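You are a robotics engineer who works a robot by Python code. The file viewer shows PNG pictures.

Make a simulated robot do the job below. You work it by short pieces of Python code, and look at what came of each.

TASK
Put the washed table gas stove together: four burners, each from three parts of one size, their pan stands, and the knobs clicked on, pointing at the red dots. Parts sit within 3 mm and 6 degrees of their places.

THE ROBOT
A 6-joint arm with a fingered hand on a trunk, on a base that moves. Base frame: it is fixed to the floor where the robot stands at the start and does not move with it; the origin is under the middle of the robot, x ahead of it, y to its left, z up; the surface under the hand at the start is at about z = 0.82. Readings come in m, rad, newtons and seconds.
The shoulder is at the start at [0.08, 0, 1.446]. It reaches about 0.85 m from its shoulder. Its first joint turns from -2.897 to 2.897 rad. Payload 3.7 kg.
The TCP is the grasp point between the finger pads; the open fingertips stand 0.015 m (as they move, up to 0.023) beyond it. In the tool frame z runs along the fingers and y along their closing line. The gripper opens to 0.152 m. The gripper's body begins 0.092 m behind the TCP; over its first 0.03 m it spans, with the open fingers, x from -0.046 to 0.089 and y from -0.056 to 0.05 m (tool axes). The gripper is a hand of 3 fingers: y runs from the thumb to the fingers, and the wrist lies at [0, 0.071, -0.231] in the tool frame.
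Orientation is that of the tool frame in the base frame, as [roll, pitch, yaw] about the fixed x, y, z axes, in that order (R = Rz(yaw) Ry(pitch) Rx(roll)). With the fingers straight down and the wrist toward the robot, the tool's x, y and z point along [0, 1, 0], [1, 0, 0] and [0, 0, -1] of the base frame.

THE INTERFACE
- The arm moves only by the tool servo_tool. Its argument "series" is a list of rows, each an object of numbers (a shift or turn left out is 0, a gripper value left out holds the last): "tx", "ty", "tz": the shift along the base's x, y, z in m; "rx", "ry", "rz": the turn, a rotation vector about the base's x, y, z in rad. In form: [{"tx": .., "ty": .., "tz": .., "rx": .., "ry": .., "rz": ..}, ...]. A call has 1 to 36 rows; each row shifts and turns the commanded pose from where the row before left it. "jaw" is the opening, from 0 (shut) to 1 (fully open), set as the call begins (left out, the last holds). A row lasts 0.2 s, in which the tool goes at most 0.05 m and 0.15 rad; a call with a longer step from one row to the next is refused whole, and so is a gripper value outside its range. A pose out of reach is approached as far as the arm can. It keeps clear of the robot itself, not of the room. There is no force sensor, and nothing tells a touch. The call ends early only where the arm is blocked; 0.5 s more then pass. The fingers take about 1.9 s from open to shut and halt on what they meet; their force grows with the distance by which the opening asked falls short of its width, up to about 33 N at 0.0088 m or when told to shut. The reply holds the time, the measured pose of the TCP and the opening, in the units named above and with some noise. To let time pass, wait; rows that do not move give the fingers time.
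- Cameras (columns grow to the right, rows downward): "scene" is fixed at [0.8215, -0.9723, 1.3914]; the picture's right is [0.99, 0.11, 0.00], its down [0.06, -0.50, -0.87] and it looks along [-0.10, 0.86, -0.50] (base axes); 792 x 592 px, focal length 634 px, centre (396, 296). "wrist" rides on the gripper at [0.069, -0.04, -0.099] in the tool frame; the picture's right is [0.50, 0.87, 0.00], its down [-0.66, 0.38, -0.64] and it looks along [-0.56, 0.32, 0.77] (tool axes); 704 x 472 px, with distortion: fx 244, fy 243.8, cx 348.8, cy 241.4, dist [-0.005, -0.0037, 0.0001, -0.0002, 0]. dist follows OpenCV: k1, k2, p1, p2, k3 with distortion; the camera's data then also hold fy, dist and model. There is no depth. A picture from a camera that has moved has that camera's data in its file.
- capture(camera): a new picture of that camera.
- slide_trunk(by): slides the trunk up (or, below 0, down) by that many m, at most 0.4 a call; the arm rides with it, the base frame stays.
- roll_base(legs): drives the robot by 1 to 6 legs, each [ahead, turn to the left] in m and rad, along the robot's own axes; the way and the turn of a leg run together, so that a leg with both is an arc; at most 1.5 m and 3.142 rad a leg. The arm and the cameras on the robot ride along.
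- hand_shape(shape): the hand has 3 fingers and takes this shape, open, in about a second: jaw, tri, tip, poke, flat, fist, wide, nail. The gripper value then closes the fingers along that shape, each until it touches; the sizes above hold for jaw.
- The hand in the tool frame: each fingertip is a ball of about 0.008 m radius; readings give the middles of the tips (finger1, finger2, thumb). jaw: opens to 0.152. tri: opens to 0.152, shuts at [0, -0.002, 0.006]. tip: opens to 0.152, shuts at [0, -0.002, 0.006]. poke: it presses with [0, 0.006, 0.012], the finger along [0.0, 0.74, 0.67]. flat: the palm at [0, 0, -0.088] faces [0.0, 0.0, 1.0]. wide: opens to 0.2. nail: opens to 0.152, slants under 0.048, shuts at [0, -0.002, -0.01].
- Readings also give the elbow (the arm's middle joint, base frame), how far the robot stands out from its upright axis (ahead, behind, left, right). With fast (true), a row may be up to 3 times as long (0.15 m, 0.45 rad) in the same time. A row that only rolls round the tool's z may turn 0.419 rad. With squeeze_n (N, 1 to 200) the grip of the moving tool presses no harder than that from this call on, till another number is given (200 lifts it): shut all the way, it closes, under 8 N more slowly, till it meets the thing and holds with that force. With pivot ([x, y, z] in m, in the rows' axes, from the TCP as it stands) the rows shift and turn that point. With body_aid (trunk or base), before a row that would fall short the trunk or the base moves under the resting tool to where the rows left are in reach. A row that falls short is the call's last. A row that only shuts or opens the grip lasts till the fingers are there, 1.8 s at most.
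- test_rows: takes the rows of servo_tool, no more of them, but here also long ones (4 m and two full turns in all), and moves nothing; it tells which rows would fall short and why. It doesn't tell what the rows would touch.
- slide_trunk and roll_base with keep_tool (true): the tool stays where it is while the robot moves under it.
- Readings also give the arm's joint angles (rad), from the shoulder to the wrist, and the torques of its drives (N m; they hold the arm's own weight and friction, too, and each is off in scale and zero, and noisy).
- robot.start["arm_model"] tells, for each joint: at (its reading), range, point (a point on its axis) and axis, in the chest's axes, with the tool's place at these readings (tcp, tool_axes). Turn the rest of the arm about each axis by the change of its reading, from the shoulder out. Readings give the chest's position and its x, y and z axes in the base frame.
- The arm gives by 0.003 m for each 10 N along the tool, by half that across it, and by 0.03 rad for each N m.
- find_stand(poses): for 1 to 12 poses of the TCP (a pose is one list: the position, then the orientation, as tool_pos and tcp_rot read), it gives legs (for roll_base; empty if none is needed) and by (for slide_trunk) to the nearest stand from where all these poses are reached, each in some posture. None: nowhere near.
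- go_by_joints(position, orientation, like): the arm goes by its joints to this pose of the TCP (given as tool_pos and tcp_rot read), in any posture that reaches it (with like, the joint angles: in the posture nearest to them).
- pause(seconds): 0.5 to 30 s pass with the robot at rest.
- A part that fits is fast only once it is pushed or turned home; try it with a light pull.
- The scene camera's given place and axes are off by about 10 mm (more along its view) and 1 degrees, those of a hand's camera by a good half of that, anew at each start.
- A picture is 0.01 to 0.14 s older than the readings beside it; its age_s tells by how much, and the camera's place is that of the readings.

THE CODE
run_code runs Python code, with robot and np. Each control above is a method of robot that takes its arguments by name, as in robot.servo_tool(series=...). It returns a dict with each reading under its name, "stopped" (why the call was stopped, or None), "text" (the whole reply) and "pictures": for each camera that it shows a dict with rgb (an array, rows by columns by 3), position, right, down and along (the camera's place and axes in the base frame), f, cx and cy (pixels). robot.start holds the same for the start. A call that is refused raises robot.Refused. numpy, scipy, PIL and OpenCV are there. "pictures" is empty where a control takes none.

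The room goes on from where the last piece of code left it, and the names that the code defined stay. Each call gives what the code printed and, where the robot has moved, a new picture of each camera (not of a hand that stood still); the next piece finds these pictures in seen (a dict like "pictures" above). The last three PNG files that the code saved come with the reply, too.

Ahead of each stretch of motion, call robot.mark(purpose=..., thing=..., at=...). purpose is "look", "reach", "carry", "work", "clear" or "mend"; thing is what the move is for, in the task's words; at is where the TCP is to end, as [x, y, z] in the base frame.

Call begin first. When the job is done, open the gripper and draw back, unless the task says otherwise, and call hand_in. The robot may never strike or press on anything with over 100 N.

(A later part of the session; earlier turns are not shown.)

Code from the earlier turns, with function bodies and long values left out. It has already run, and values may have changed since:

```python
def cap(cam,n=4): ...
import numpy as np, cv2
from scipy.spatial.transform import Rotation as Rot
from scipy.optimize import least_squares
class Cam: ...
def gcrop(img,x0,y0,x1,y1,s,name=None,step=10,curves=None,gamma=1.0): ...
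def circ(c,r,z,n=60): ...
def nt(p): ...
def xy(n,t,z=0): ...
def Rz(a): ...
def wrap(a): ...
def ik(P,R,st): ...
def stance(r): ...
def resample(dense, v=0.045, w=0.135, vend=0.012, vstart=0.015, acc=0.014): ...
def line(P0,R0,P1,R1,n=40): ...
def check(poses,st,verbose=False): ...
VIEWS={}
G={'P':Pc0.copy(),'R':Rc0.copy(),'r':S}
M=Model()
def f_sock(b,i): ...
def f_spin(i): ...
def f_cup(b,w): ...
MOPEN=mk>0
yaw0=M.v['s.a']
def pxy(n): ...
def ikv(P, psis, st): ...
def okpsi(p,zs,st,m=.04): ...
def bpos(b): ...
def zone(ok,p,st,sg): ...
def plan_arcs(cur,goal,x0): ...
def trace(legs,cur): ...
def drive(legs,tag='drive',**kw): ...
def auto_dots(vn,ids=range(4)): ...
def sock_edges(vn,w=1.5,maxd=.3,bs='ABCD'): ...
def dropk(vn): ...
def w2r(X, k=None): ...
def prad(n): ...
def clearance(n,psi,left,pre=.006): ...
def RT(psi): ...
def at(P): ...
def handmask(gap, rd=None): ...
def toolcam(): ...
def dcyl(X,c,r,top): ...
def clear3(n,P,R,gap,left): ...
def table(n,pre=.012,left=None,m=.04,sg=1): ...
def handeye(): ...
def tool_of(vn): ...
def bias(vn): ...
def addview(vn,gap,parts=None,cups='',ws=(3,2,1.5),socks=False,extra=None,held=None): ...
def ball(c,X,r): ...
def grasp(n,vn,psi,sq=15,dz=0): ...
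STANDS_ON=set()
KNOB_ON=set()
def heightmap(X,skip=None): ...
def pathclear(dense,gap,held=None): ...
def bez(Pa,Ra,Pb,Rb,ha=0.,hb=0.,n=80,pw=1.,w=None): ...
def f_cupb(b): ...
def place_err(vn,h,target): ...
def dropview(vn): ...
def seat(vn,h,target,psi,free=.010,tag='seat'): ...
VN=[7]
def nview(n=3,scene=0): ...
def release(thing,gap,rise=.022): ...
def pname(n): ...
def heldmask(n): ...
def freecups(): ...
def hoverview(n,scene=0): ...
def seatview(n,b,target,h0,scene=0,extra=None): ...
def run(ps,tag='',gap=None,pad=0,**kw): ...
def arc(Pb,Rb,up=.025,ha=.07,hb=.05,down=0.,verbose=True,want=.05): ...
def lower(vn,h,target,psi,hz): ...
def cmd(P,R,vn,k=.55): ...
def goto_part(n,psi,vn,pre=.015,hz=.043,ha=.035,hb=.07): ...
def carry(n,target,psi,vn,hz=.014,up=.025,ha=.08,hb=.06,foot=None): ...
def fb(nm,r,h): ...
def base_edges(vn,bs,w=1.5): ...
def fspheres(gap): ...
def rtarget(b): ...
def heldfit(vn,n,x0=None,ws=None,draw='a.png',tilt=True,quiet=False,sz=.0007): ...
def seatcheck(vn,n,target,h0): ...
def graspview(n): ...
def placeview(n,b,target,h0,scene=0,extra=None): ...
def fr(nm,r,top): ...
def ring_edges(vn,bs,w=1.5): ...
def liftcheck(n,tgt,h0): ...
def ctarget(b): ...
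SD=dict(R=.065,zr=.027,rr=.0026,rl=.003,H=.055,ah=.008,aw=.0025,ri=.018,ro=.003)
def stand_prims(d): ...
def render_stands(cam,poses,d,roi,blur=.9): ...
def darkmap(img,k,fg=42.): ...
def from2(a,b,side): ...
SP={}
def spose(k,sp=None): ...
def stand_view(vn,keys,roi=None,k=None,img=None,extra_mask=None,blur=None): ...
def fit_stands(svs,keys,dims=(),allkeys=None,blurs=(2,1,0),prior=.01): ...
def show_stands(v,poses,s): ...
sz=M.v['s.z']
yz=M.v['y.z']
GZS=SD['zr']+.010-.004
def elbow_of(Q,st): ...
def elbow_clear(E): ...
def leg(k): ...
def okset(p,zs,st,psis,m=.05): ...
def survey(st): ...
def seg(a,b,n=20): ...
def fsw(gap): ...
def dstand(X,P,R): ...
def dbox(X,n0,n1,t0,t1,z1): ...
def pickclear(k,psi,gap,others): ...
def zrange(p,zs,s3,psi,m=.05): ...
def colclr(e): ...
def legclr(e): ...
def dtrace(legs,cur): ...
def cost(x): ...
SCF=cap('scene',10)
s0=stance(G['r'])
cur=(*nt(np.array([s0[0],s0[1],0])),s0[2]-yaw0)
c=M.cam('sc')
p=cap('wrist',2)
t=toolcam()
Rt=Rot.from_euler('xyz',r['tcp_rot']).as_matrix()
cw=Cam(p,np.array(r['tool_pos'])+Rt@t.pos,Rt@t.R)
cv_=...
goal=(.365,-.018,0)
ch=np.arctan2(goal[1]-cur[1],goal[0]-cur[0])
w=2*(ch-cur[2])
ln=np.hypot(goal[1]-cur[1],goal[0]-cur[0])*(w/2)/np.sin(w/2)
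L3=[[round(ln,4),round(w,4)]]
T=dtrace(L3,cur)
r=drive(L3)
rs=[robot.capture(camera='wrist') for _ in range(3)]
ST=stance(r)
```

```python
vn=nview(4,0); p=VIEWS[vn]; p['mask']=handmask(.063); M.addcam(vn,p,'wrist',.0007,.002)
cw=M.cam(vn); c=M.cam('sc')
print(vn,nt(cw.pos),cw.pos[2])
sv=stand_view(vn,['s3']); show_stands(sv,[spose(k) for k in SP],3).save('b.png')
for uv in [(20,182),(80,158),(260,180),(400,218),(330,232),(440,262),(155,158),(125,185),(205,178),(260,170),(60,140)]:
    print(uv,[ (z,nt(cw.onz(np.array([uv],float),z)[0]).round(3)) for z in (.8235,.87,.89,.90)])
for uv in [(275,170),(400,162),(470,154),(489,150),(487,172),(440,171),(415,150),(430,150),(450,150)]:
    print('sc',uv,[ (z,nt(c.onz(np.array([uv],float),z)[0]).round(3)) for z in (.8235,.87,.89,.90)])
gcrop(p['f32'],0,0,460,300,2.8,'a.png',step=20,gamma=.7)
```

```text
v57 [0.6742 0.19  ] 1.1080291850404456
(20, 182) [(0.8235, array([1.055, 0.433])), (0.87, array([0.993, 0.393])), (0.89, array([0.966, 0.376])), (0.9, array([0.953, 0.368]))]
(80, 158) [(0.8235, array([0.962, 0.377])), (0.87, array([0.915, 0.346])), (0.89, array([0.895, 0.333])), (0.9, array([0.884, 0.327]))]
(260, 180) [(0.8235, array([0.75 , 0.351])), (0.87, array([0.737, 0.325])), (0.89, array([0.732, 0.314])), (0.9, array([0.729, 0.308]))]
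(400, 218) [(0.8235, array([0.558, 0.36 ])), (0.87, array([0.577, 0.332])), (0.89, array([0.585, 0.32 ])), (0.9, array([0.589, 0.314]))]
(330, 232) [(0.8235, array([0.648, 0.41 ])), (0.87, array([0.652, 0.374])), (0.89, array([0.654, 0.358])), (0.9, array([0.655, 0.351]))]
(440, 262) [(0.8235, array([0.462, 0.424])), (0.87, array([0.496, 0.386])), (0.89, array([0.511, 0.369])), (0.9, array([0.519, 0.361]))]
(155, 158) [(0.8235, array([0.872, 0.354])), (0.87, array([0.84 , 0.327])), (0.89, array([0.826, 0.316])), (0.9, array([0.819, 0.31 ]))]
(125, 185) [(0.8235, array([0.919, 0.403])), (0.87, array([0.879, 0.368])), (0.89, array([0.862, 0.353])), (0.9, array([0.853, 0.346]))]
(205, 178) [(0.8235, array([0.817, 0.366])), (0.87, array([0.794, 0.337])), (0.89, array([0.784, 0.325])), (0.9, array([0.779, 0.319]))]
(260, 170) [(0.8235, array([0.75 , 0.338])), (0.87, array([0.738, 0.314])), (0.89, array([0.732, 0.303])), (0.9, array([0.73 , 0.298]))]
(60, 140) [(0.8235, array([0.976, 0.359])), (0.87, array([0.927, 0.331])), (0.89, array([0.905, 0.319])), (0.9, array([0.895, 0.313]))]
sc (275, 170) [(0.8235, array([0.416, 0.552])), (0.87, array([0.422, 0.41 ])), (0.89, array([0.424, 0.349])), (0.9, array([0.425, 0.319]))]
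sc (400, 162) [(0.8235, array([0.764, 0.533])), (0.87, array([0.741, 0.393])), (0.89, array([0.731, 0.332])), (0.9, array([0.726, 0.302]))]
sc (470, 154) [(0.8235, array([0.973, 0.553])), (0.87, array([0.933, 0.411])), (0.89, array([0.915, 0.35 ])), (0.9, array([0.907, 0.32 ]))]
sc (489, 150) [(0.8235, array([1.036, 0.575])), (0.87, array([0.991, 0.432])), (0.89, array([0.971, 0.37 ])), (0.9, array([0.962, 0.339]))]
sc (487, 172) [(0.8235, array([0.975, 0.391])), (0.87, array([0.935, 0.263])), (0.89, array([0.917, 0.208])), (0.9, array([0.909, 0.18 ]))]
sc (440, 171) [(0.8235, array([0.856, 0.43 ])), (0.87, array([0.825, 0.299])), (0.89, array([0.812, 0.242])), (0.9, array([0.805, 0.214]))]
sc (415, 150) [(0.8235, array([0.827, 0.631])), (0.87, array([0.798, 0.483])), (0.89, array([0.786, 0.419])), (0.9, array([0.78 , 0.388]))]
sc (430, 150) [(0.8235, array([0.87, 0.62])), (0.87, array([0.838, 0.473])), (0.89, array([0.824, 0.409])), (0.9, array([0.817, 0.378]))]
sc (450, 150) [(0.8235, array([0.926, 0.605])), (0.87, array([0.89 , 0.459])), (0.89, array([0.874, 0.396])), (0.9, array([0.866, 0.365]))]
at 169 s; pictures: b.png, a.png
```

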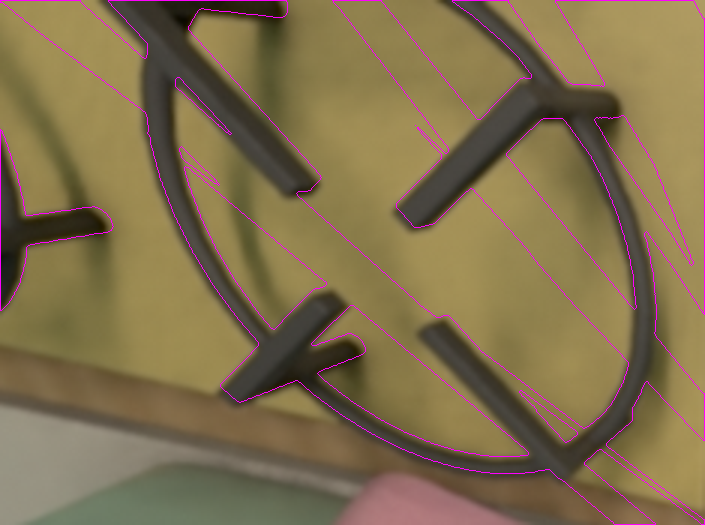

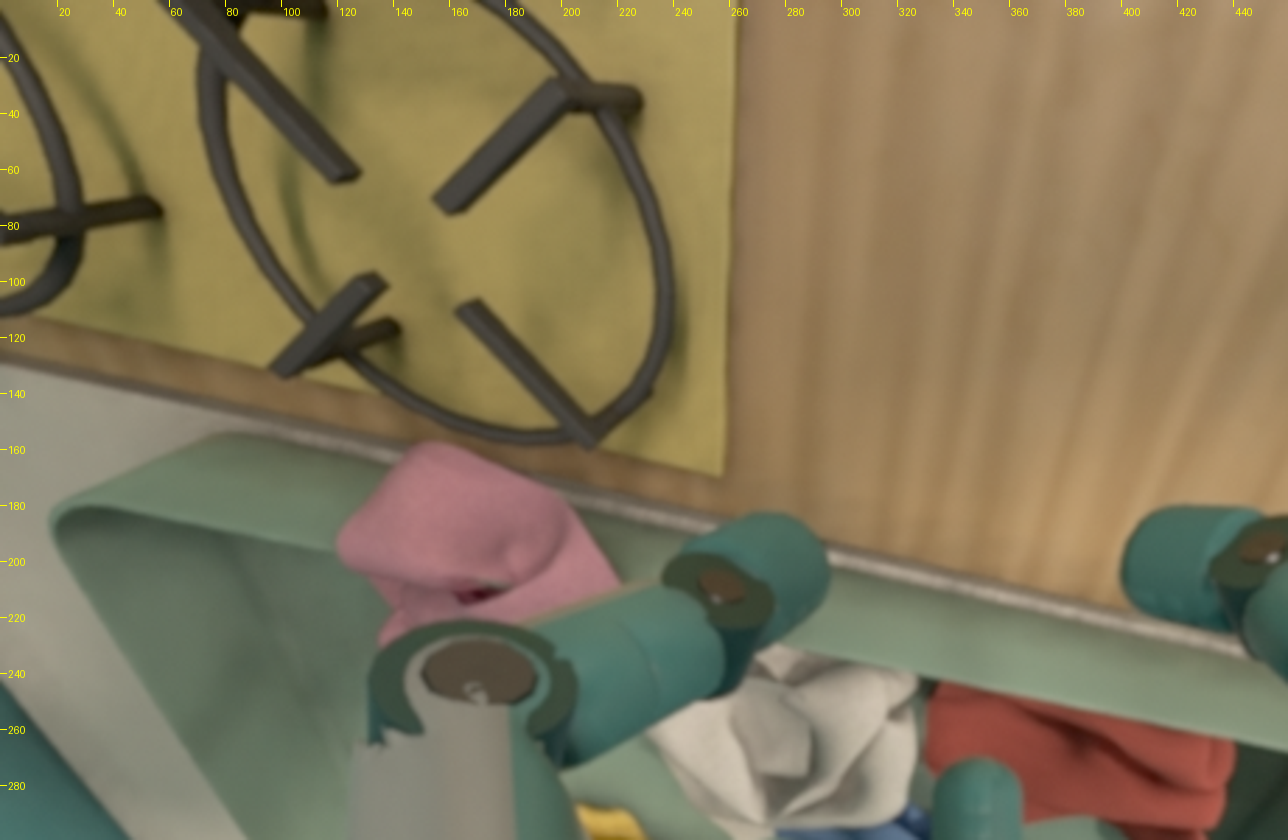

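```python
def sproj(cam,X):
    Y=(X-cam.pos)@cam.R; x=Y[:,:2]/np.maximum(Y[:,2:],.004); r2=np.minimum((x**2).sum(1),4.)[:,None]
    k1,k2,p1,p2,_=cam.d if cam.d is not None else (0,)*5
    xc=x*np.minimum(1,2/np.maximum(np.hypot(*x.T),1e-9))[:,None]; a,b=xc[:,0],xc[:,1]
    xd=x*(1+k1*r2+k2*r2**2)+np.c_[2*p1*a*b+p2*(r2[:,0]+2*a*a),p1*(r2[:,0]+2*b*b)+2*p2*a*b]
    return np.clip(xd*[cam.f,cam.fy]+[cam.cx,cam.cy],-3000,3000),Y[:,2]
def render_stands(cam,poses,d,roi,blur=.9,ss=4):
    x0,y0,x1,y1=roi; cvs=np.zeros(((y1-y0)*ss,(x1-x0)*ss),np.uint8); ring,hulls=stand_prims(d)
    def px(uv): return np.round(((uv-[x0,y0]+.5)*ss-.5)*16).astype(np.int32)
    for P,R in poses:
        X=ring@R.T+P; T=np.gradient(X,axis=0); T[0]=T[-1]=X[1]-X[-2]; V=X-cam.pos; N=np.cross(T,V); N/=np.linalg.norm(N,axis=1,keepdims=True)
        (A,za),(B,zb)=sproj(cam,X+N*d['rr']),sproj(cam,X-N*d['rr']); A,B=px(A),px(B)
        for i in range(48):
            if min(za[i],za[i+1])>.02: cv2.fillConvexPoly(cvs,cv2.convexHull(np.array([A[i],A[i+1],B[i+1],B[i]])),255,8,4)
        for hl in hulls:
            U,z=sproj(cam,hl@R.T+P)
            if z.min()>.015: cv2.fillConvexPoly(cvs,cv2.convexHull(px(U)),255,8,4)
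    return cv2.GaussianBlur(cv2.resize(cvs.astype(np.float32)/255,(x1-x0,y1-y0),interpolation=cv2.INTER_AREA),(0,0),blur)
X=np.array([xy(.8,.3,.85)]); print(sproj(cw,X),cw.proj(X),sproj(c,X),c.proj(X))
ONY=['s1','s2','s3','s4']
def worldclear(X,skip=()):
    d=np.minimum(dbox(X,.456,.89,-.41,-.008,sz+.005),dbox(X,.39,.975,.355,.75,.89)); d=np.minimum(d,dbox(X,.79,.868,.336,.42,.905)); d=np.minimum(d,X[:,2]-yz); d=np.minimum(d,1.12-nt(X)[:,0])
    for q in ONY:
        if q not in skip: d=np.minimum(d,dstand(X,*spose(q)))
    for b in 'ABCD':
        d=np.minimum(d,dcyl(X,bpos(b),.031,sz+.04))
        if b in STANDS_ON and b not in skip: d=np.minimum(d,dstand(X,bpos(b)+[0,0,sz],Rz(M.v['s.a']+np.pi/4)))
    for i in range(4): d=np.minimum(d,dcyl(X,np.r_[f_spin(i)(M.v)[:2],0],.019 if i in KNOB_ON else .004,sz+(.034 if i in KNOB_ON else .014)))
    return d
def handclear(dense,gap,skip=()):
    F=fsw(gap) if gap>.11 else fspheres(gap)
    return np.array([(worldclear(F[:,:3]@R.T+p,skip)-F[:,3]).min() for p,R in dense])
def RS(k,psi): # hand direction nearest psi that keeps the fingers 15 deg off the legs
    return psi+((leg(k)+15-psi+15)%30-15)
psi=RS('s1',100); Ph=np.r_[SP['s1'][:2],yz+.088]; Rh=RT(psi)
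d=arc(Ph,Rh,up=0,ha=0,hb=.05); print(psi,(handclear(d[::4],.152)*1e3).round())
ps=resample(d,vend=.006); print(len(ps),check(ps,ST))
assert handclear(d[::4],.152).min()>.01
robot.mark(purpose='reach',thing='pan stand',at=at(np.r_[SP['s1'][:2],yz+GZS]))
r=run(ps,'hover',gap=.152); print(r['fingertips'])
```

```text
(array([[203.3842, 134.5906]]), array([0.2468])) [[203.3842 134.5906]] (array([[429.8877, 179.4129]]), array([1.5747])) [[429.8877 179.4129]]
margin 0.093 D 0.512 pw 1.0 bulge 0
100.33208980275879 [99. 97. 95. 95. 95. 96. 89. 85. 83. 79. 74. 69. 65. 60. 53. 49. 41. 35. 30. 26.]
11 (np.float64(0.093), np.float64(0.514))
hover t 172.1 stopped None nt [0.8317 0.105 ] z 0.9137 err mm [-3.3 -1.7 -0.4] rot mrad [ 0.6 -2.  -1.6] gap 0.1519 chest z 1.4457
[[0.0727, 0.0426, 0.0074], [-0.0728, 0.0421, 0.0077], [0.0004, -0.0844, 0.0068]]
at 172 s; pictures: scene, wrist
```

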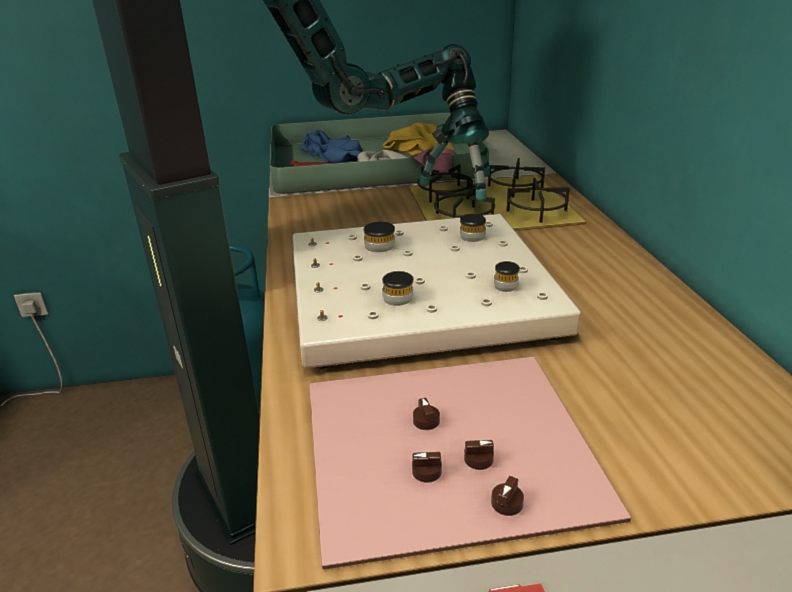

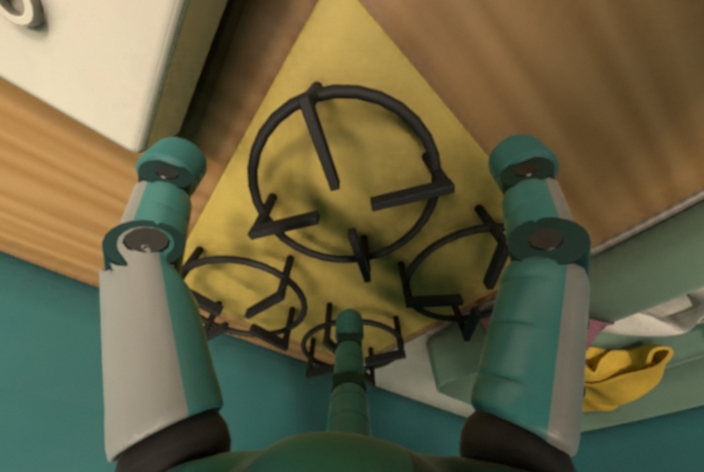

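```python
from scipy.ndimage import map_coordinates, gaussian_filter1d
def sil_points(cam,P,R,d,step=2.5):
    out=[]; a=np.linspace(0,2*np.pi,240,endpoint=False); C=np.c_[d['R']*np.cos(a),d['R']*np.sin(a),np.full(len(a),d['zr'])]; T=np.c_[-np.sin(a),np.cos(a),0*a]
    o=R.T@(cam.pos-P); N=np.cross(T,C-o); N/=np.linalg.norm(N,axis=1,keepdims=True); W=lambda X:sproj(cam,X@R.T+P)
    uc,zc=W(C); tg=np.roll(uc,-1,0)-np.roll(uc,1,0); ln=np.linalg.norm(tg,axis=1)/2; nn=np.c_[tg[:,1],-tg[:,0]]/np.maximum(2*ln,1e-9)[:,None]
    keep=np.diff(np.floor(np.r_[0,np.cumsum(np.minimum(ln,step))]/step))>0
    for sg in (1,-1):
        X=C+sg*N*d['rr']; u,z=W(X); n2=nn*np.sign(((u-uc)*nn).sum(1))[:,None]
        for i in np.where(keep&(z>.02))[0]: out.append((0,*(C[i]-[0,0,0]),*(sg*N[i]),*n2[i],*X[i]))
    _,hulls=stand_prims(d)
    for j,hl in enumerate(hulls):
        U,z=W(hl)
        if z.min()<.015: continue
        idx=cv2.convexHull(U.astype(np.float32),returnPoints=False).ravel(); cen=U.mean(0)
        for i0,i1 in zip(idx,np.roll(idx,-1)):
            e=U[i1]-U[i0]; L_=np.linalg.norm(e)
            if L_<1.5: continue
            n2=np.array([e[1],-e[0]])/L_; n2*=np.sign(n2@(U[i0]-cen)); m=max(int(min(L_,200)/step),1)
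            for f in (np.arange(m)+.5)/m:
                if L_>6 and min(f,1-f)*L_<1.5: continue
                out.append((1+j,0,0,0,i0,i1,f,*n2,*(hl[i0]+(hl[i1]-hl[i0])*f)))
    return np.array(out)
def sil_X(S,d):
    X=np.zeros((len(S),3)); r=S[:,0]==0; C=S[r,1:4]; X[r]=np.c_[C[:,:2]/np.hypot(C[:,0],C[:,1])[:,None]*d['R'],np.full(r.sum(),d['zr'])]+S[r,4:7]*d['rr']
    _,hulls=stand_prims(d)
    for j,hl in enumerate(hulls):
        r=S[:,0]==j+1; i0,i1=S[r,4].astype(int),S[r,5].astype(int); X[r]=hl[i0]+(hl[i1]-hl[i0])*S[r,6:7]
    return X
def sil_obs(img,cam,P,R,d,w,mask=None,others=(),thr=5,zmin=-1):
    S=sil_points(cam,P,R,d); uv,_=sproj(cam,S[:,9:12]@R.T+P); n2=S[:,7:9]; H_,W_=img.shape[:2]
    al=render_stands(cam,[(P,R)]+list(others),d,(0,0,W_,H_),.3,2); smp=lambda im,q:map_coordinates(im,[q[...,1],q[...,0]],order=1,mode='nearest')
    ok=(uv[:,0]>w+3)&(uv[:,0]<W_-w-4)&(uv[:,1]>w+3)&(uv[:,1]<H_-w-4)&(S[:,11]>zmin); tg=n2[:,::-1]*[1,-1]
    for s_,t_ in ((2,0),(3.5,0),(2.5,2),(2.5,-2)): ok&=smp(al,uv+n2*s_+tg*t_)<.15
    if mask is not None:
        for s_ in (-2,0,3): ok&=smp(mask.astype(np.float32),uv+n2*s_)<.1
    S,uv,n2,tg=S[ok],uv[ok],n2[ok],tg[ok]; ss=np.arange(-w-2,w+2.01,.25); g=img[...,:2].mean(2).astype(np.float32)
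    pr=np.mean([smp(g,uv[:,None]+n2[:,None]*ss[None,:,None]+tg[:,None]*t_) for t_ in (-1,0,1)],0); dv=gaussian_filter1d(pr,2.4,axis=1,order=1,mode='nearest')*4
    win=np.where(abs(ss)<=w)[0]; k=win[0]+dv[:,win].argmax(1); i=np.arange(len(k)); a,b,c_=dv[i,k-1],dv[i,k],dv[i,k+1]
    good=(b>thr)&(k>win[0])&(k<win[-1]); off=ss[k]+.25*.5*(a-c_)/np.minimum(a-2*b+c_,-1e-6)
    return S[good],(uv+n2*off[:,None])[good],np.clip(b[good]/15,.3,1)
def stand_fit(img,cam,P0,R0,sp,sr,mask=None,others=(),ws=(6,4,2.5,1.5),dims=(),start=None,draw=None,zmin=-1,s=3):
    # pose of a stand in the frame of cam; priors sp, sr (3 each, that frame's axes)
    d=dict(SD); x=np.zeros(6+len(dims)); sp=np.ones(3)*sp; sr=np.ones(3)*sr
    if start is not None: x[:3]=start[0]-P0; x[3:6]=Rot.from_matrix(start[1]@R0.T).as_rotvec()
    def un(x): return P0+x[:3],Rot.from_rotvec(x[3:6]).as_matrix()@R0,{**SD,**{q:SD[q]+x[6+i] for i,q in enumerate(dims)}}
    for w in ws:
        P,R,d=un(x); S,uv,wt=sil_obs(img,cam,P,R,d,w,mask,others,zmin=zmin)
        def rs(x):
            P,R,d=un(x); e=((sproj(cam,sil_X(S,d)@R.T+P)[0]-uv)*S[:,7:9]).sum(1)
            return np.r_[x[:3]/sp*3,x[3:6]/sr*3,x[6:]/.001*3,e*wt/.3]
        def rho(z):
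            o=np.array([2*(np.sqrt(1+z)-1),1/np.sqrt(1+z),-.5*(1+z)**-1.5]); m=6+len(dims); o[0,:m]=z[:m]; o[1,:m]=1; o[2,:m]=0; return o
        o=least_squares(rs,x,loss=rho,x_scale=[.001]*3+[.01]*3+[.001]*len(dims)); x=o.x
    P,R,d=un(x); e=rs(x)[6+len(dims):]*.3/wt; sd=3*np.sqrt(np.diag(np.linalg.inv(o.jac.T@o.jac)))
    info=dict(n=len(S),med=np.median(abs(e)),sd=sd,d=d,S=S,uv=uv,e=e)
    if draw:
        U=sproj(cam,sil_points(cam,P,R,d,1.2)[:,9:12]@R.T+P)[0]; lo=np.maximum(U.min(0)-20,0).astype(int); hi=np.minimum(U.max(0)+20,img.shape[1::-1]).astype(int)
        gcrop(img,lo[0],lo[1],hi[0],hi[1],s,draw,step=0,curves=[U,(uv,(255,0,255))],gamma=.7)
    return P,R,info
def matview(k,dims=(),s=4,n=3):
    vn=nview(n,0); p=VIEWS[vn]; p['mask']=cv2.dilate(MOPEN.astype(np.uint8),np.ones((5,5)))>0; M.addcam(vn,p,'wrist',.0007,.002); cam=M.cam(vn)
    oth=[spose(q) for q in ONY if q!=k]; P0,R0=spose(k)
    P,R,inf=stand_fit(p['f32'],cam,P0,R0,[.004,.004,.001],[.005,.005,.04],p['mask'],oth,dims=dims,draw='a.png',s=s)
    Pt,Rt=tool_of(vn); print(vn,'n',inf['n'],'med %.2f'%inf['med'],'shift',((P-P0)*1e3).round(1),'rot deg',np.degrees(Rot.from_matrix(R@R0.T).as_rotvec()).round(2),'sd',(inf['sd'][:6]*1e3).round(2),{q:round(inf['d'][q],5) for q in dims})
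    print('stand - tool',((P-Pt)*1e3).round(1),'bias',(bias(vn)[0]*1e3).round(1),(Rot.from_matrix(bias(vn)[1]).as_rotvec()*1e3).round(1))
    return vn,P,R,inf
vn,Ps,Rs,inf=matview('s1',dims=('R','zr','rr','rl','H','ah','aw','ri','ro'))
```

```text
v58 n 561 med 0.12 shift [0.8 1.5 0.2] rot deg [-0.07  0.07  0.12] sd [0.31 0.43 0.9  2.54 1.83 1.23] {'R': np.float64(0.06555), 'zr': np.float64(0.02851), 'rr': np.float64(0.00328), 'rl': np.float64(0.00377), 'H': np.float64(0.05411), 'ah': np.float64(0.00875), 'aw': np.float64(0.00275), 'ri': np.float64(0.01855), 'ro': np.float64(0.00377)}
stand - tool [  3.9   1.1 -89.6] bias [ 3.1 -0.3 -1.8] [ 0.8 -1.7  2.4]
at 172 s; pictures: a.png
```

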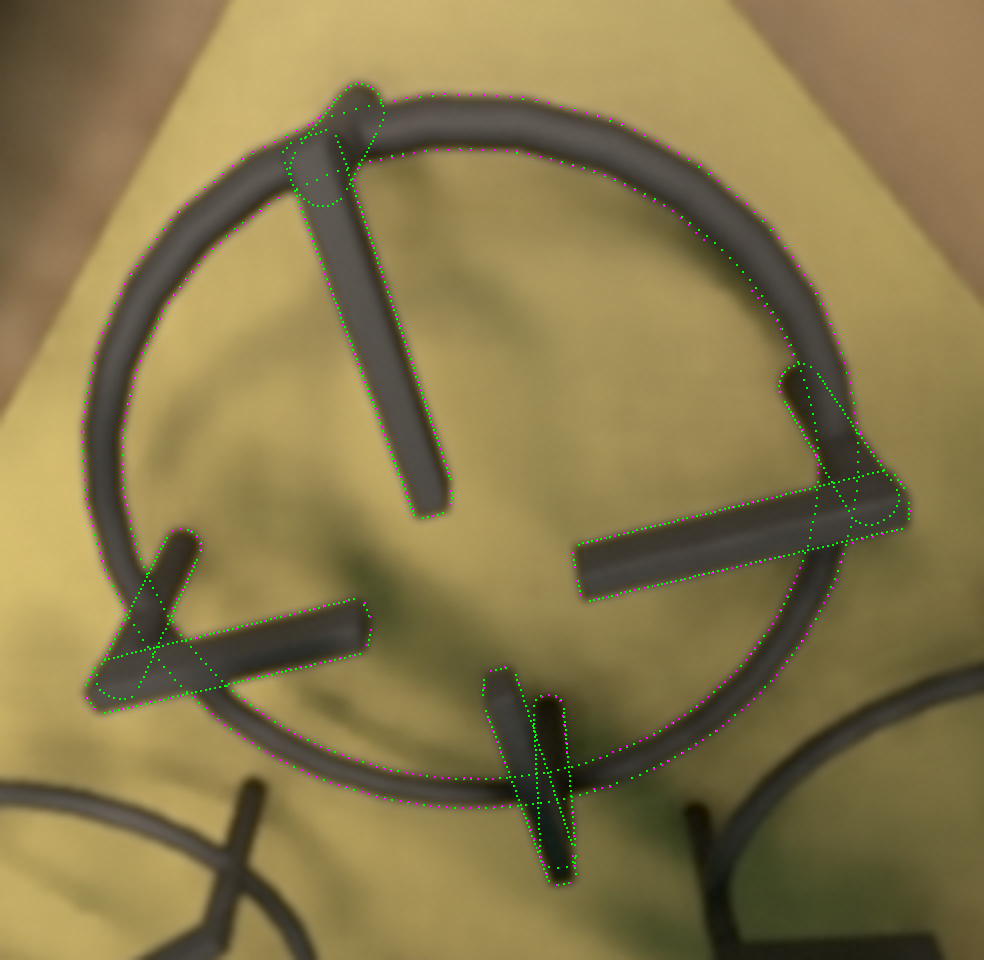

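```python
p=VIEWS[vn]; cam=M.cam(vn)
Ps,Rs,inf=stand_fit(p['f32'],cam,*spose('s1'),[.004,.004,.003],[.005,.005,.04],p['mask'],[spose(q) for q in ONY[1:]],dims=('zr','rr','rl','H','ah','aw','ri','ro'))
print(inf['med'],(Ps-spose('s1')[0])*1e3,{q:round(v,5) for q,v in inf['d'].items()}); SD.update(inf['d'])
GZS=SD['zr']+.010-.005; print('GZS',GZS)
def stand_grasp(k,vn,Ps,Rs,psi,sq=15,kb=.75):
    SP[k]=np.r_[Ps[:2],np.arctan2(Rs[1,0],Rs[0,0])]
    dP,dR=bias(vn); Pg=Ps+[0,0,GZS]+dP*[kb,kb,kb]; Rg=dR@RT(psi)
    drop=G['P'][2]-Pg[2]; Pm=Pg+[0,0,min(.035,.7*drop)]
    dense=bez(G['P'],G['R'],Pm,Rg,0,.4*(G['P'][2]-Pm[2]))+line(Pm,Rg,Pg,Rg,12)[1:]
    cl=handclear([(p_-dP,dR.T@R_) for p_,R_ in dense[::4]+dense[-1:]],.152); print('clear',(cl*1e3).round()); assert cl.min()>.002
    ps=resample(dense,v=.018,vend=.004,vstart=.008,acc=.006); print(len(ps),check(ps,ST))
    run(ps,'down'); r=run([],'shut',gap=0,pad=1,squeeze_n=sq); print(r['fingertips']); return r
r=stand_grasp('s1',vn,Ps,Rs,psi)
```

```text
0.12397797444120398 [0.3613 0.8527 1.5381] {'R': 0.065, 'zr': np.float64(0.02847), 'rr': np.float64(0.00325), 'rl': np.float64(0.00372), 'H': np.float64(0.05388), 'ah': np.float64(0.0087), 'aw': np.float64(0.00272), 'ri': np.float64(0.0184), 'ro': np.float64(0.00373)}
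GZS 0.03346899267989575
clear [22. 22. 21. 21. 20. 20. 20. 19. 19. 18. 18. 17. 17. 16. 16. 15. 15. 14. 14. 14. 13. 12.  6.  6.]
5 (np.float64(0.208), np.float64(0.549))
down t 173.5 stopped None nt [0.837 0.104] z 0.8609 err mm [-0.7 -1.7  1.1] rot mrad [-0.2 -0.2 -2.1] gap 0.1519 chest z 1.4452
shut t 174.9 stopped None nt [0.8369 0.1053] z 0.8602 err mm [-1.2 -0.5  0.4] rot mrad [-1.3 -0.8 -2.1] gap 0.1323 chest z 1.4452
[[0.0639, 0.0367, 0.0068], [-0.0625, 0.0365, 0.0068], [0.0002, -0.0739, 0.0072]]
at 175 s; pictures: scene, wrist
```

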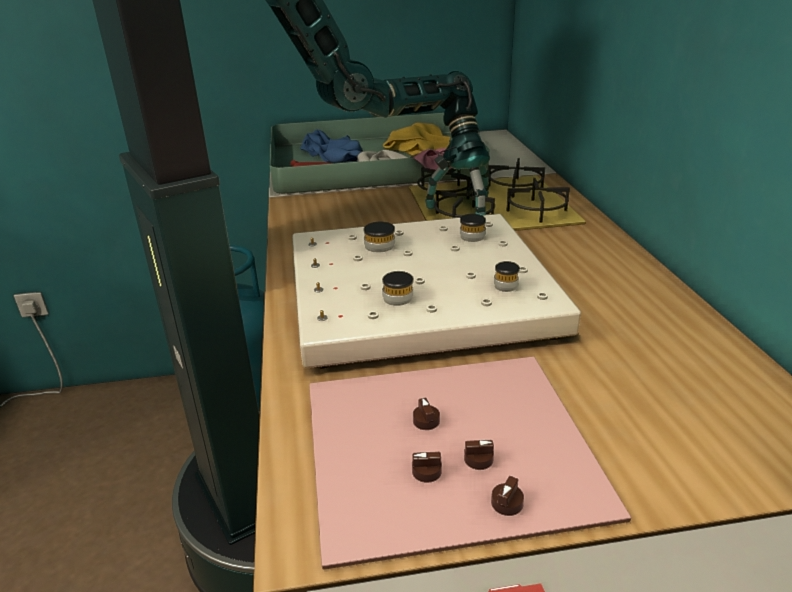

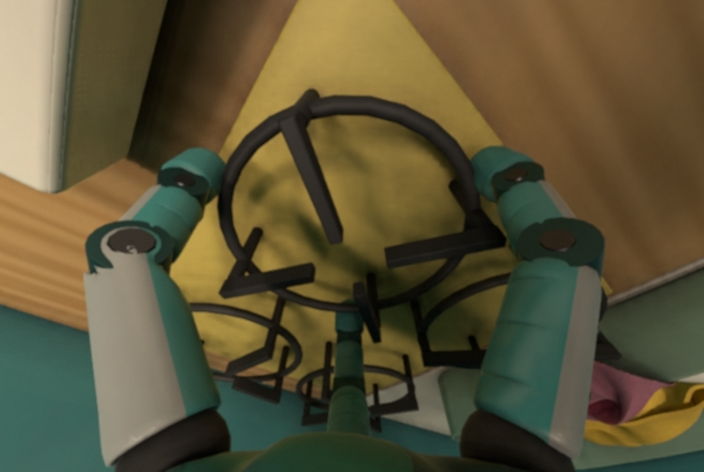

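```python
mk=np.zeros((472,704),np.uint8)
for pl in ([(158,165),(170,150),(195,145),(218,151),(228,172),(223,196),(201,217),(184,246),(174,270),(187,300),(212,370),(224,410),(232,450),(232,472),(105,472),(96,440),(82,270),(83,235),(100,218),(124,212),(148,188)],
           [(468,165),(477,148),(500,143),(526,153),(547,173),(552,189),(577,213),(602,223),(608,250),(604,330),(590,440),(572,472),(458,472),(460,418),(473,399),(493,310),(508,270),(503,240),(488,206),(473,191)],
           [(333,303),(365,303),(370,432),(326,432)],[(220,472),(250,448),(349,428),(450,448),(480,472)]):
    cv2.fillPoly(mk,[np.array(pl,np.int32)],1)
MST=mk>0
def burnmask(cam):
    m=np.zeros((472,704),np.uint8)
    for b,rr in zip('ABCD',(.032,.027,.027,.022)):
        U,z=sproj(cam,np.r_[circ(bpos(b),rr,sz+.041,24),circ(bpos(b),rr,sz+.012,24)])
        if z.min()>.02: cv2.fillConvexPoly(m,cv2.convexHull(U.astype(np.int32)),1)
    return m>0
def spose_on(b): return bpos(b)+[0,0,sz],Rz(M.v['s.a']+np.pi/4)
def held_stand(vn,H0,k,sp=.003,sr=.03,draw='a.png',ws=(6,4,2.5,1.5),s=3):
    # H0: pose of the stand in the tool frame
    p=VIEWS[vn]; Pt,Rt=tool_of(vn); tf=lambda P,R:(Rt.T@(P-Pt),Rt.T@R)
    oth=[tf(*spose(q)) for q in ONY if q!=k]+[tf(*spose_on(b)) for b in STANDS_ON]
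    P,R,inf=stand_fit(p['f32'],toolcam(),H0[0],H0[1],sp,sr,MST|burnmask(M.cam(vn)),oth,ws=ws,draw=draw,s=s)
    up=Rt@R[:,2]
    print(vn,'held',(P*1e3).round(2),'moved',((P-H0[0])*1e3).round(2),np.degrees(Rot.from_matrix(R@H0[1].T).as_rotvec()).round(2),'tilt in hand',np.degrees(R[:2,2]).round(2),'world tilt',np.degrees(up[:2]).round(2),'n',inf['n'],'med %.2f'%inf['med'])
    return P,R
def plainview(n=3,scene=0):
    vn=nview(n,scene); p=VIEWS[vn]; p['mask']=MST; M.addcam(vn,p,'wrist',.0007,.002); return vn
def first_hold(k):
    vn=plainview(); Pt,Rt=tool_of(vn); P,R=spose(k); H0=(Rt.T@(P-Pt),Rt.T@R); H0[0][:2]=0
    return vn,held_stand(vn,H0,k)
vn,H=first_hold('s1')
```

```text
v59 held [ 1.05  0.08 34.71] moved [ 1.05  0.08 -1.64] [ 0.05 -0.01  0.  ] tilt in hand [0.05 0.04] world tilt [-0.03  0.04] n 597 med 0.16
at 175 s; pictures: a.png
```

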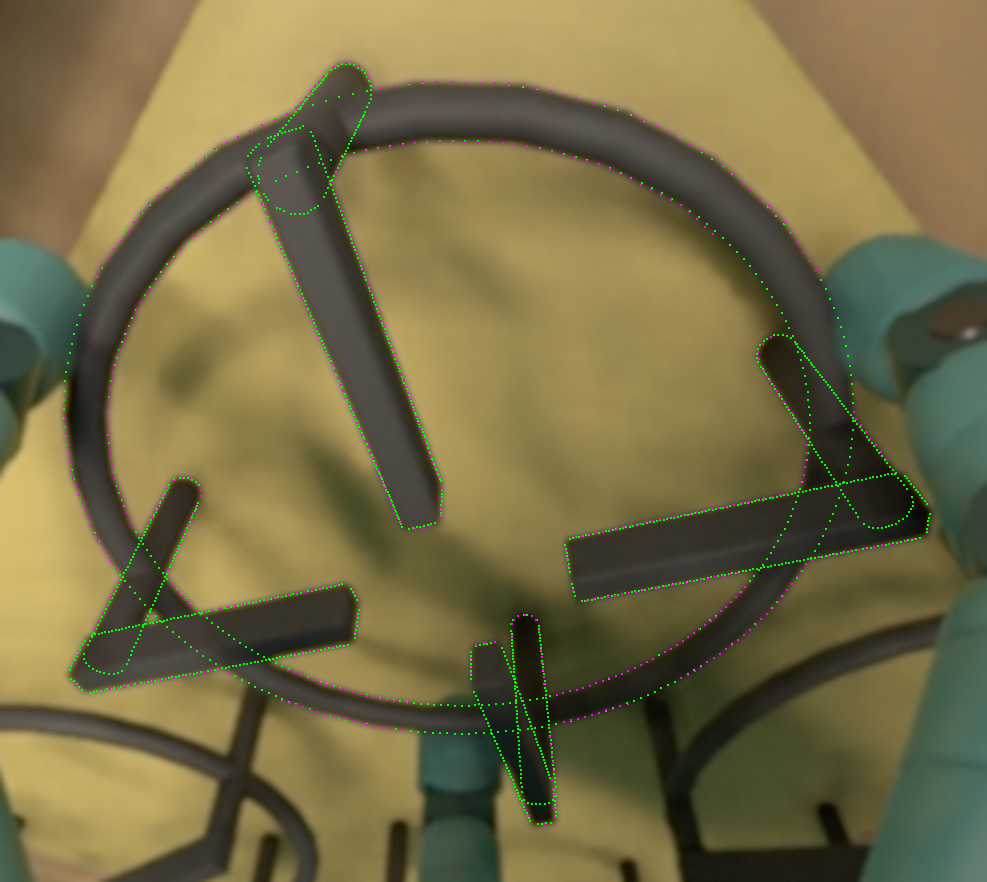

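```python
def stand_pts():
    a=np.linspace(0,2*np.pi,36,endpoint=False); o=[np.c_[SD['R']*np.cos(a),SD['R']*np.sin(a),np.full(36,SD['zr']),np.full(36,.0033)]]
    for k in range(4):
        u=np.array([np.cos(k*np.pi/2),np.sin(k*np.pi/2)])
        o.append(np.array([[*(u*SD['R']),z,.0037] for z in (.0037,.012,.02,.04,.05)]+[[*(u*r_),.0495,.0045] for r_ in (.022,.03,.04,.05)]))
    return np.concatenate(o)
SPT=stand_pts()
def carryclear(dense,H,skip=()):
    Y=SPT[:,:3]@H[1].T+H[0]; F=fsw(.134)
    return np.array([min((worldclear(Y@R.T+p,skip)-SPT[:,3]).min(),(worldclear(F[:,:3]@R.T+p,skip)-F[:,3]).min()) for p,R in dense])
def tool_for(H,b,psi,hz=0.):
    # tool pose that puts the held stand level on burner b, hand direction near psi
    c_=[(bpos(b)+[0,0,sz+hz],Rz(M.v['s.a']+np.pi/4+k*np.pi/2)@H[1].T) for k in range(4)]
    P,R=min(c_,key=lambda q:Rot.from_matrix(q[1]@RT(psi).T).magnitude()); return P-R@H[0],R
def psi_of(R): return np.degrees(wrap(np.arctan2(R[1,1],R[0,1])-yaw0))
Pq,Rq=tool_for(H,'C',90); print(nt(Pq),Pq[2],psi_of(Rq))
robot.mark(purpose='carry',thing='pan stand',at=at(Pq))
P_=G['P'].copy(); r=run([(P_+[0,0,z],G['R'].copy()) for z in (.004,.013,.026,.035)],'lift'); print(r['fingertips'])
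vn=plainview(); H=held_stand(vn,H,'s1')
```

```text
[ 0.6155 -0.307 ] 0.9131129780768753 90.003917415261
lift t 176.2 stopped None nt [0.8355 0.1079] z 0.8966 err mm [-3.3  1.6  1.8] rot mrad [-1.3 -0.8 -2.1] gap 0.1309 chest z 1.4452
[[0.0639, 0.0367, 0.0068], [-0.0625, 0.0365, 0.0068], [0.0002, -0.0739, 0.0072]]
v60 held [ 1.19  0.06 35.16] moved [ 0.13 -0.02  0.44] [ 0.07 -0.08  0.14] tilt in hand [0.13 0.11] world tilt [-0.04  0.  ] n 550 med 0.17
at 176 s; pictures: scene, wrist, a.png
```

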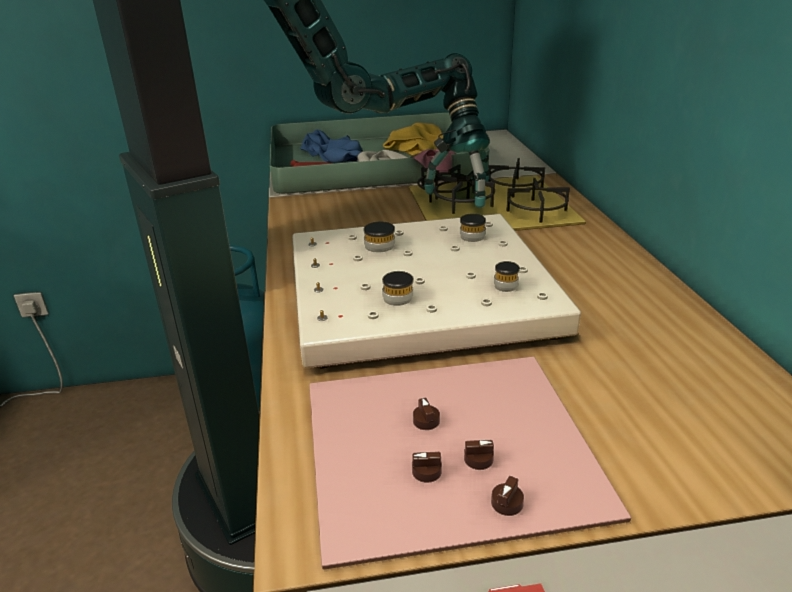

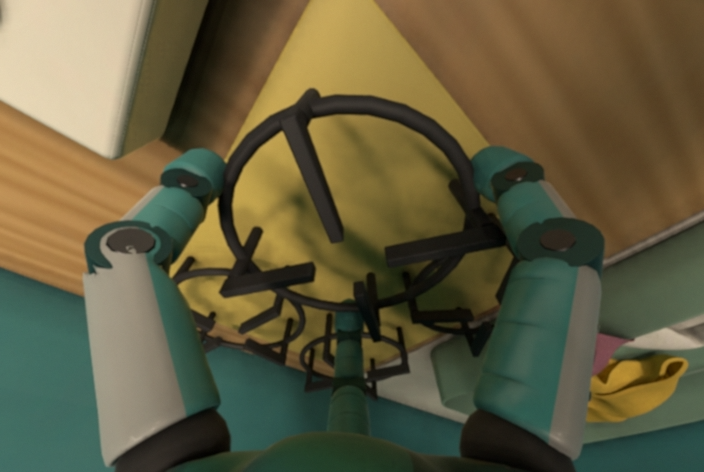

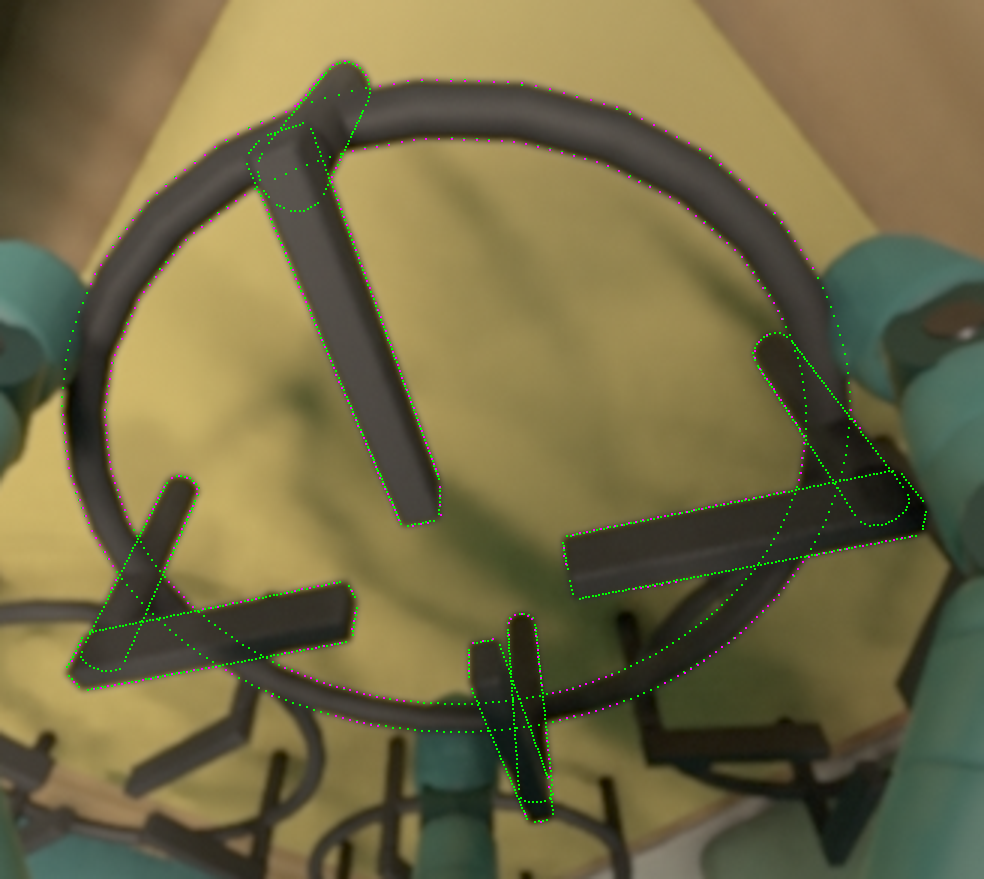

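```python
ONY.remove('s1')
def carry_path(Pb,Rb,H,want=.018,ups=(0.,.02),verbose=True):
    Pa,Ra=G['P'],G['R']; z=np.array([0,0,1.]); res=[]
    for up in ups:
      for ha in (.03,.06,.09,.12,.15):
        for hb in (.03,.06,.09,.12):
            for down in (0,.015):
                d=(line(Pa,Ra,Pa+z*up,Ra,8)[:-1] if up else [])+bez(Pa+z*up,Ra,Pb+z*down,Rb,ha,hb)+(line(Pb+z*down,Rb,Pb,Rb,8)[1:] if down else [])
                pp=np.array([q for q,_ in d]); ln=np.linalg.norm(np.diff(pp,axis=0),axis=1).sum(); res.append((ln,d,(up,ha,hb,down)))
    res.sort(key=lambda q:q[0]); c0,c1=carryclear([(Pa,Ra),(Pb,Rb)],H)
    for ln,d,par in res:
        dd=d[::3]+d[-1:]; cl=carryclear(dd,H); s0=np.array([np.linalg.norm(q-Pa) for q,_ in dd]); s1=np.array([np.linalg.norm(q-Pb) for q,_ in dd])
        need=np.minimum(want,np.minimum(c0-.002+.15*s0,c1-.002+.2*s1))
        if (cl>=need).all():
            m_=check(dd,ST)
            if verbose: print('len %.3f'%ln,par,'top %.3f'%max(q[2] for q,_ in d),m_,(cl*1e3).round()[::2])
            if m_[0]>.02: return d
    raise RuntimeError('no path')
Ph,Rh=tool_for(H,'C',90,.016); Ph=Ph+[0,0,-.001]
d=carry_path(Ph,Rh,H)
ps=resample(d,v=.04,vstart=.01,vend=.004,acc=.011); print(len(ps),check(ps,ST))
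print('elbow',min(elbow_clear(elbow_of(ik(p_,R_,ST)[0][0],ST)) for p_,R_ in ps))
r=run(ps,'carry'); print(r['fingertips'])
```

```text
len 0.528 (0.0, 0.09, 0.12, 0) top 0.994 (np.float64(0.065), np.float64(0.527)) [30. 30. 33. 32. 31. 27. 33. 44. 41. 43. 32. 20. 21. 14.]
16 (np.float64(0.066), np.float64(0.516))
elbow 0.10146613087918
carry t 179.8 stopped None nt [ 0.614  -0.3051] z 0.9265 err mm [-2.2  1.3 -2.1] rot mrad [-5.4 -0.9  1.2] gap 0.1305 chest z 1.4452
[[0.0639, 0.0367, 0.0068], [-0.0625, 0.0365, 0.0068], [0.0002, -0.0739, 0.0072]]
at 180 s; pictures: scene, wrist
```

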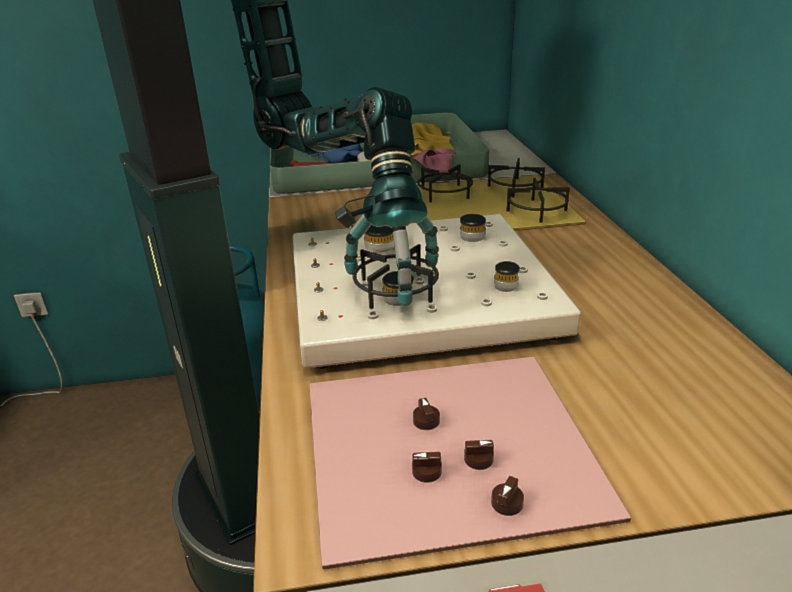

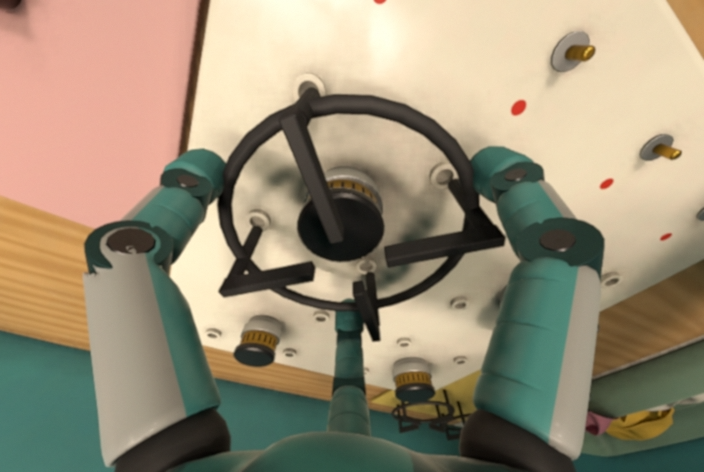

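```python
def stoveview(H,b,n=4,scene=0,draw=True,held=True):
    vn=nview(n,scene); p=VIEWS[vn]; p['mask']=MST; M.addcam(vn,p,'wrist',.002,.004)
    if held: H=held_stand(vn,H,None,draw=None,ws=(4,2.5,1.5))
    for w in (4,3,2,1.5):
        cam=M.cam(vn); al=render_stands(cam,[spose_on(q) for q in STANDS_ON],SD,(0,0,704,472),.3,2)
        if held: al=np.maximum(al,render_stands(toolcam(),[H],SD,(0,0,704,472),.3,2))
        p['mask']=MST|burnmask(cam)|(cv2.dilate((al>.2).astype(np.uint8),np.ones((5,5)))>0)
        sock_edges(vn,w,.26,''.join(q for q in 'ABCD' if q not in STANDS_ON)); auto_dots(vn); M.solve(3)
    M.report(vn); dP,dR=bias(vn); print('bias',(dP*1e3).round(1),(Rot.from_matrix(dR).as_rotvec()*1e3).round(1),'view',(M.vec(vn+'.p')*1e3).round(1),(M.vec(vn+'.r')*1e3).round(1))
    if held: footerr(vn,H,b)
    if draw: gcrop(p['f32'],200,50,520,350,4,'a.png',step=0,curves=M.curves(vn),gamma=.8)
    return vn,H
def footerr(vn,H,b):
    Pt,Rt=tool_of(vn); P,R=Pt+Rt@H[0],Rt@H[1]; F=np.array([P+R@Rz(k*np.pi/2)@[SD['R'],0,0] for k in range(4)]); o=[]
    for i in range(4):
        g=np.r_[f_sock(b,i)(M.v)[:2],M.v['s.z']]; e=min(F-g,key=np.linalg.norm); o.append(np.r_[nt(e),e[2]]*1e3)
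    o=np.array(o); print('feet - sockets (n,t,z mm)\n',o.round(2),'mean',o.mean(0).round(2),'yaw err deg %.2f'%((np.degrees(np.arctan2(R[1,0],R[0,0])-M.v['s.a']))%90-45)); return o
vn,H=stoveview(H,'C')
```

```text
v61 held [ 1.23 -0.24 35.41] moved [ 0.05 -0.31  0.25] [0.06 0.1  0.19] tilt in hand [0.03 0.17] world tilt [0.16 0.37] n 552 med 0.20
v61 d0:0.03 d1:0.07 d2:0.04 C0:0.12 C1:0.13 C2:0.11 C3:0.13
bias [ 1.8 -2.7  1.3] [ 3.5 -1.3 -0.1] view [-0.1 -0.2 -0.2] [ 1.3 -0.1 -0.4]
feet - sockets (n,t,z mm)
 [[-1.03  2.91 13.46]
 [-0.83  2.61 13.08]
 [-1.34  2.71 13.83]
 [-1.13  2.41 13.45]] mean [-1.08  2.66 13.46] yaw err deg -0.19
at 180 s; pictures: a.png
```

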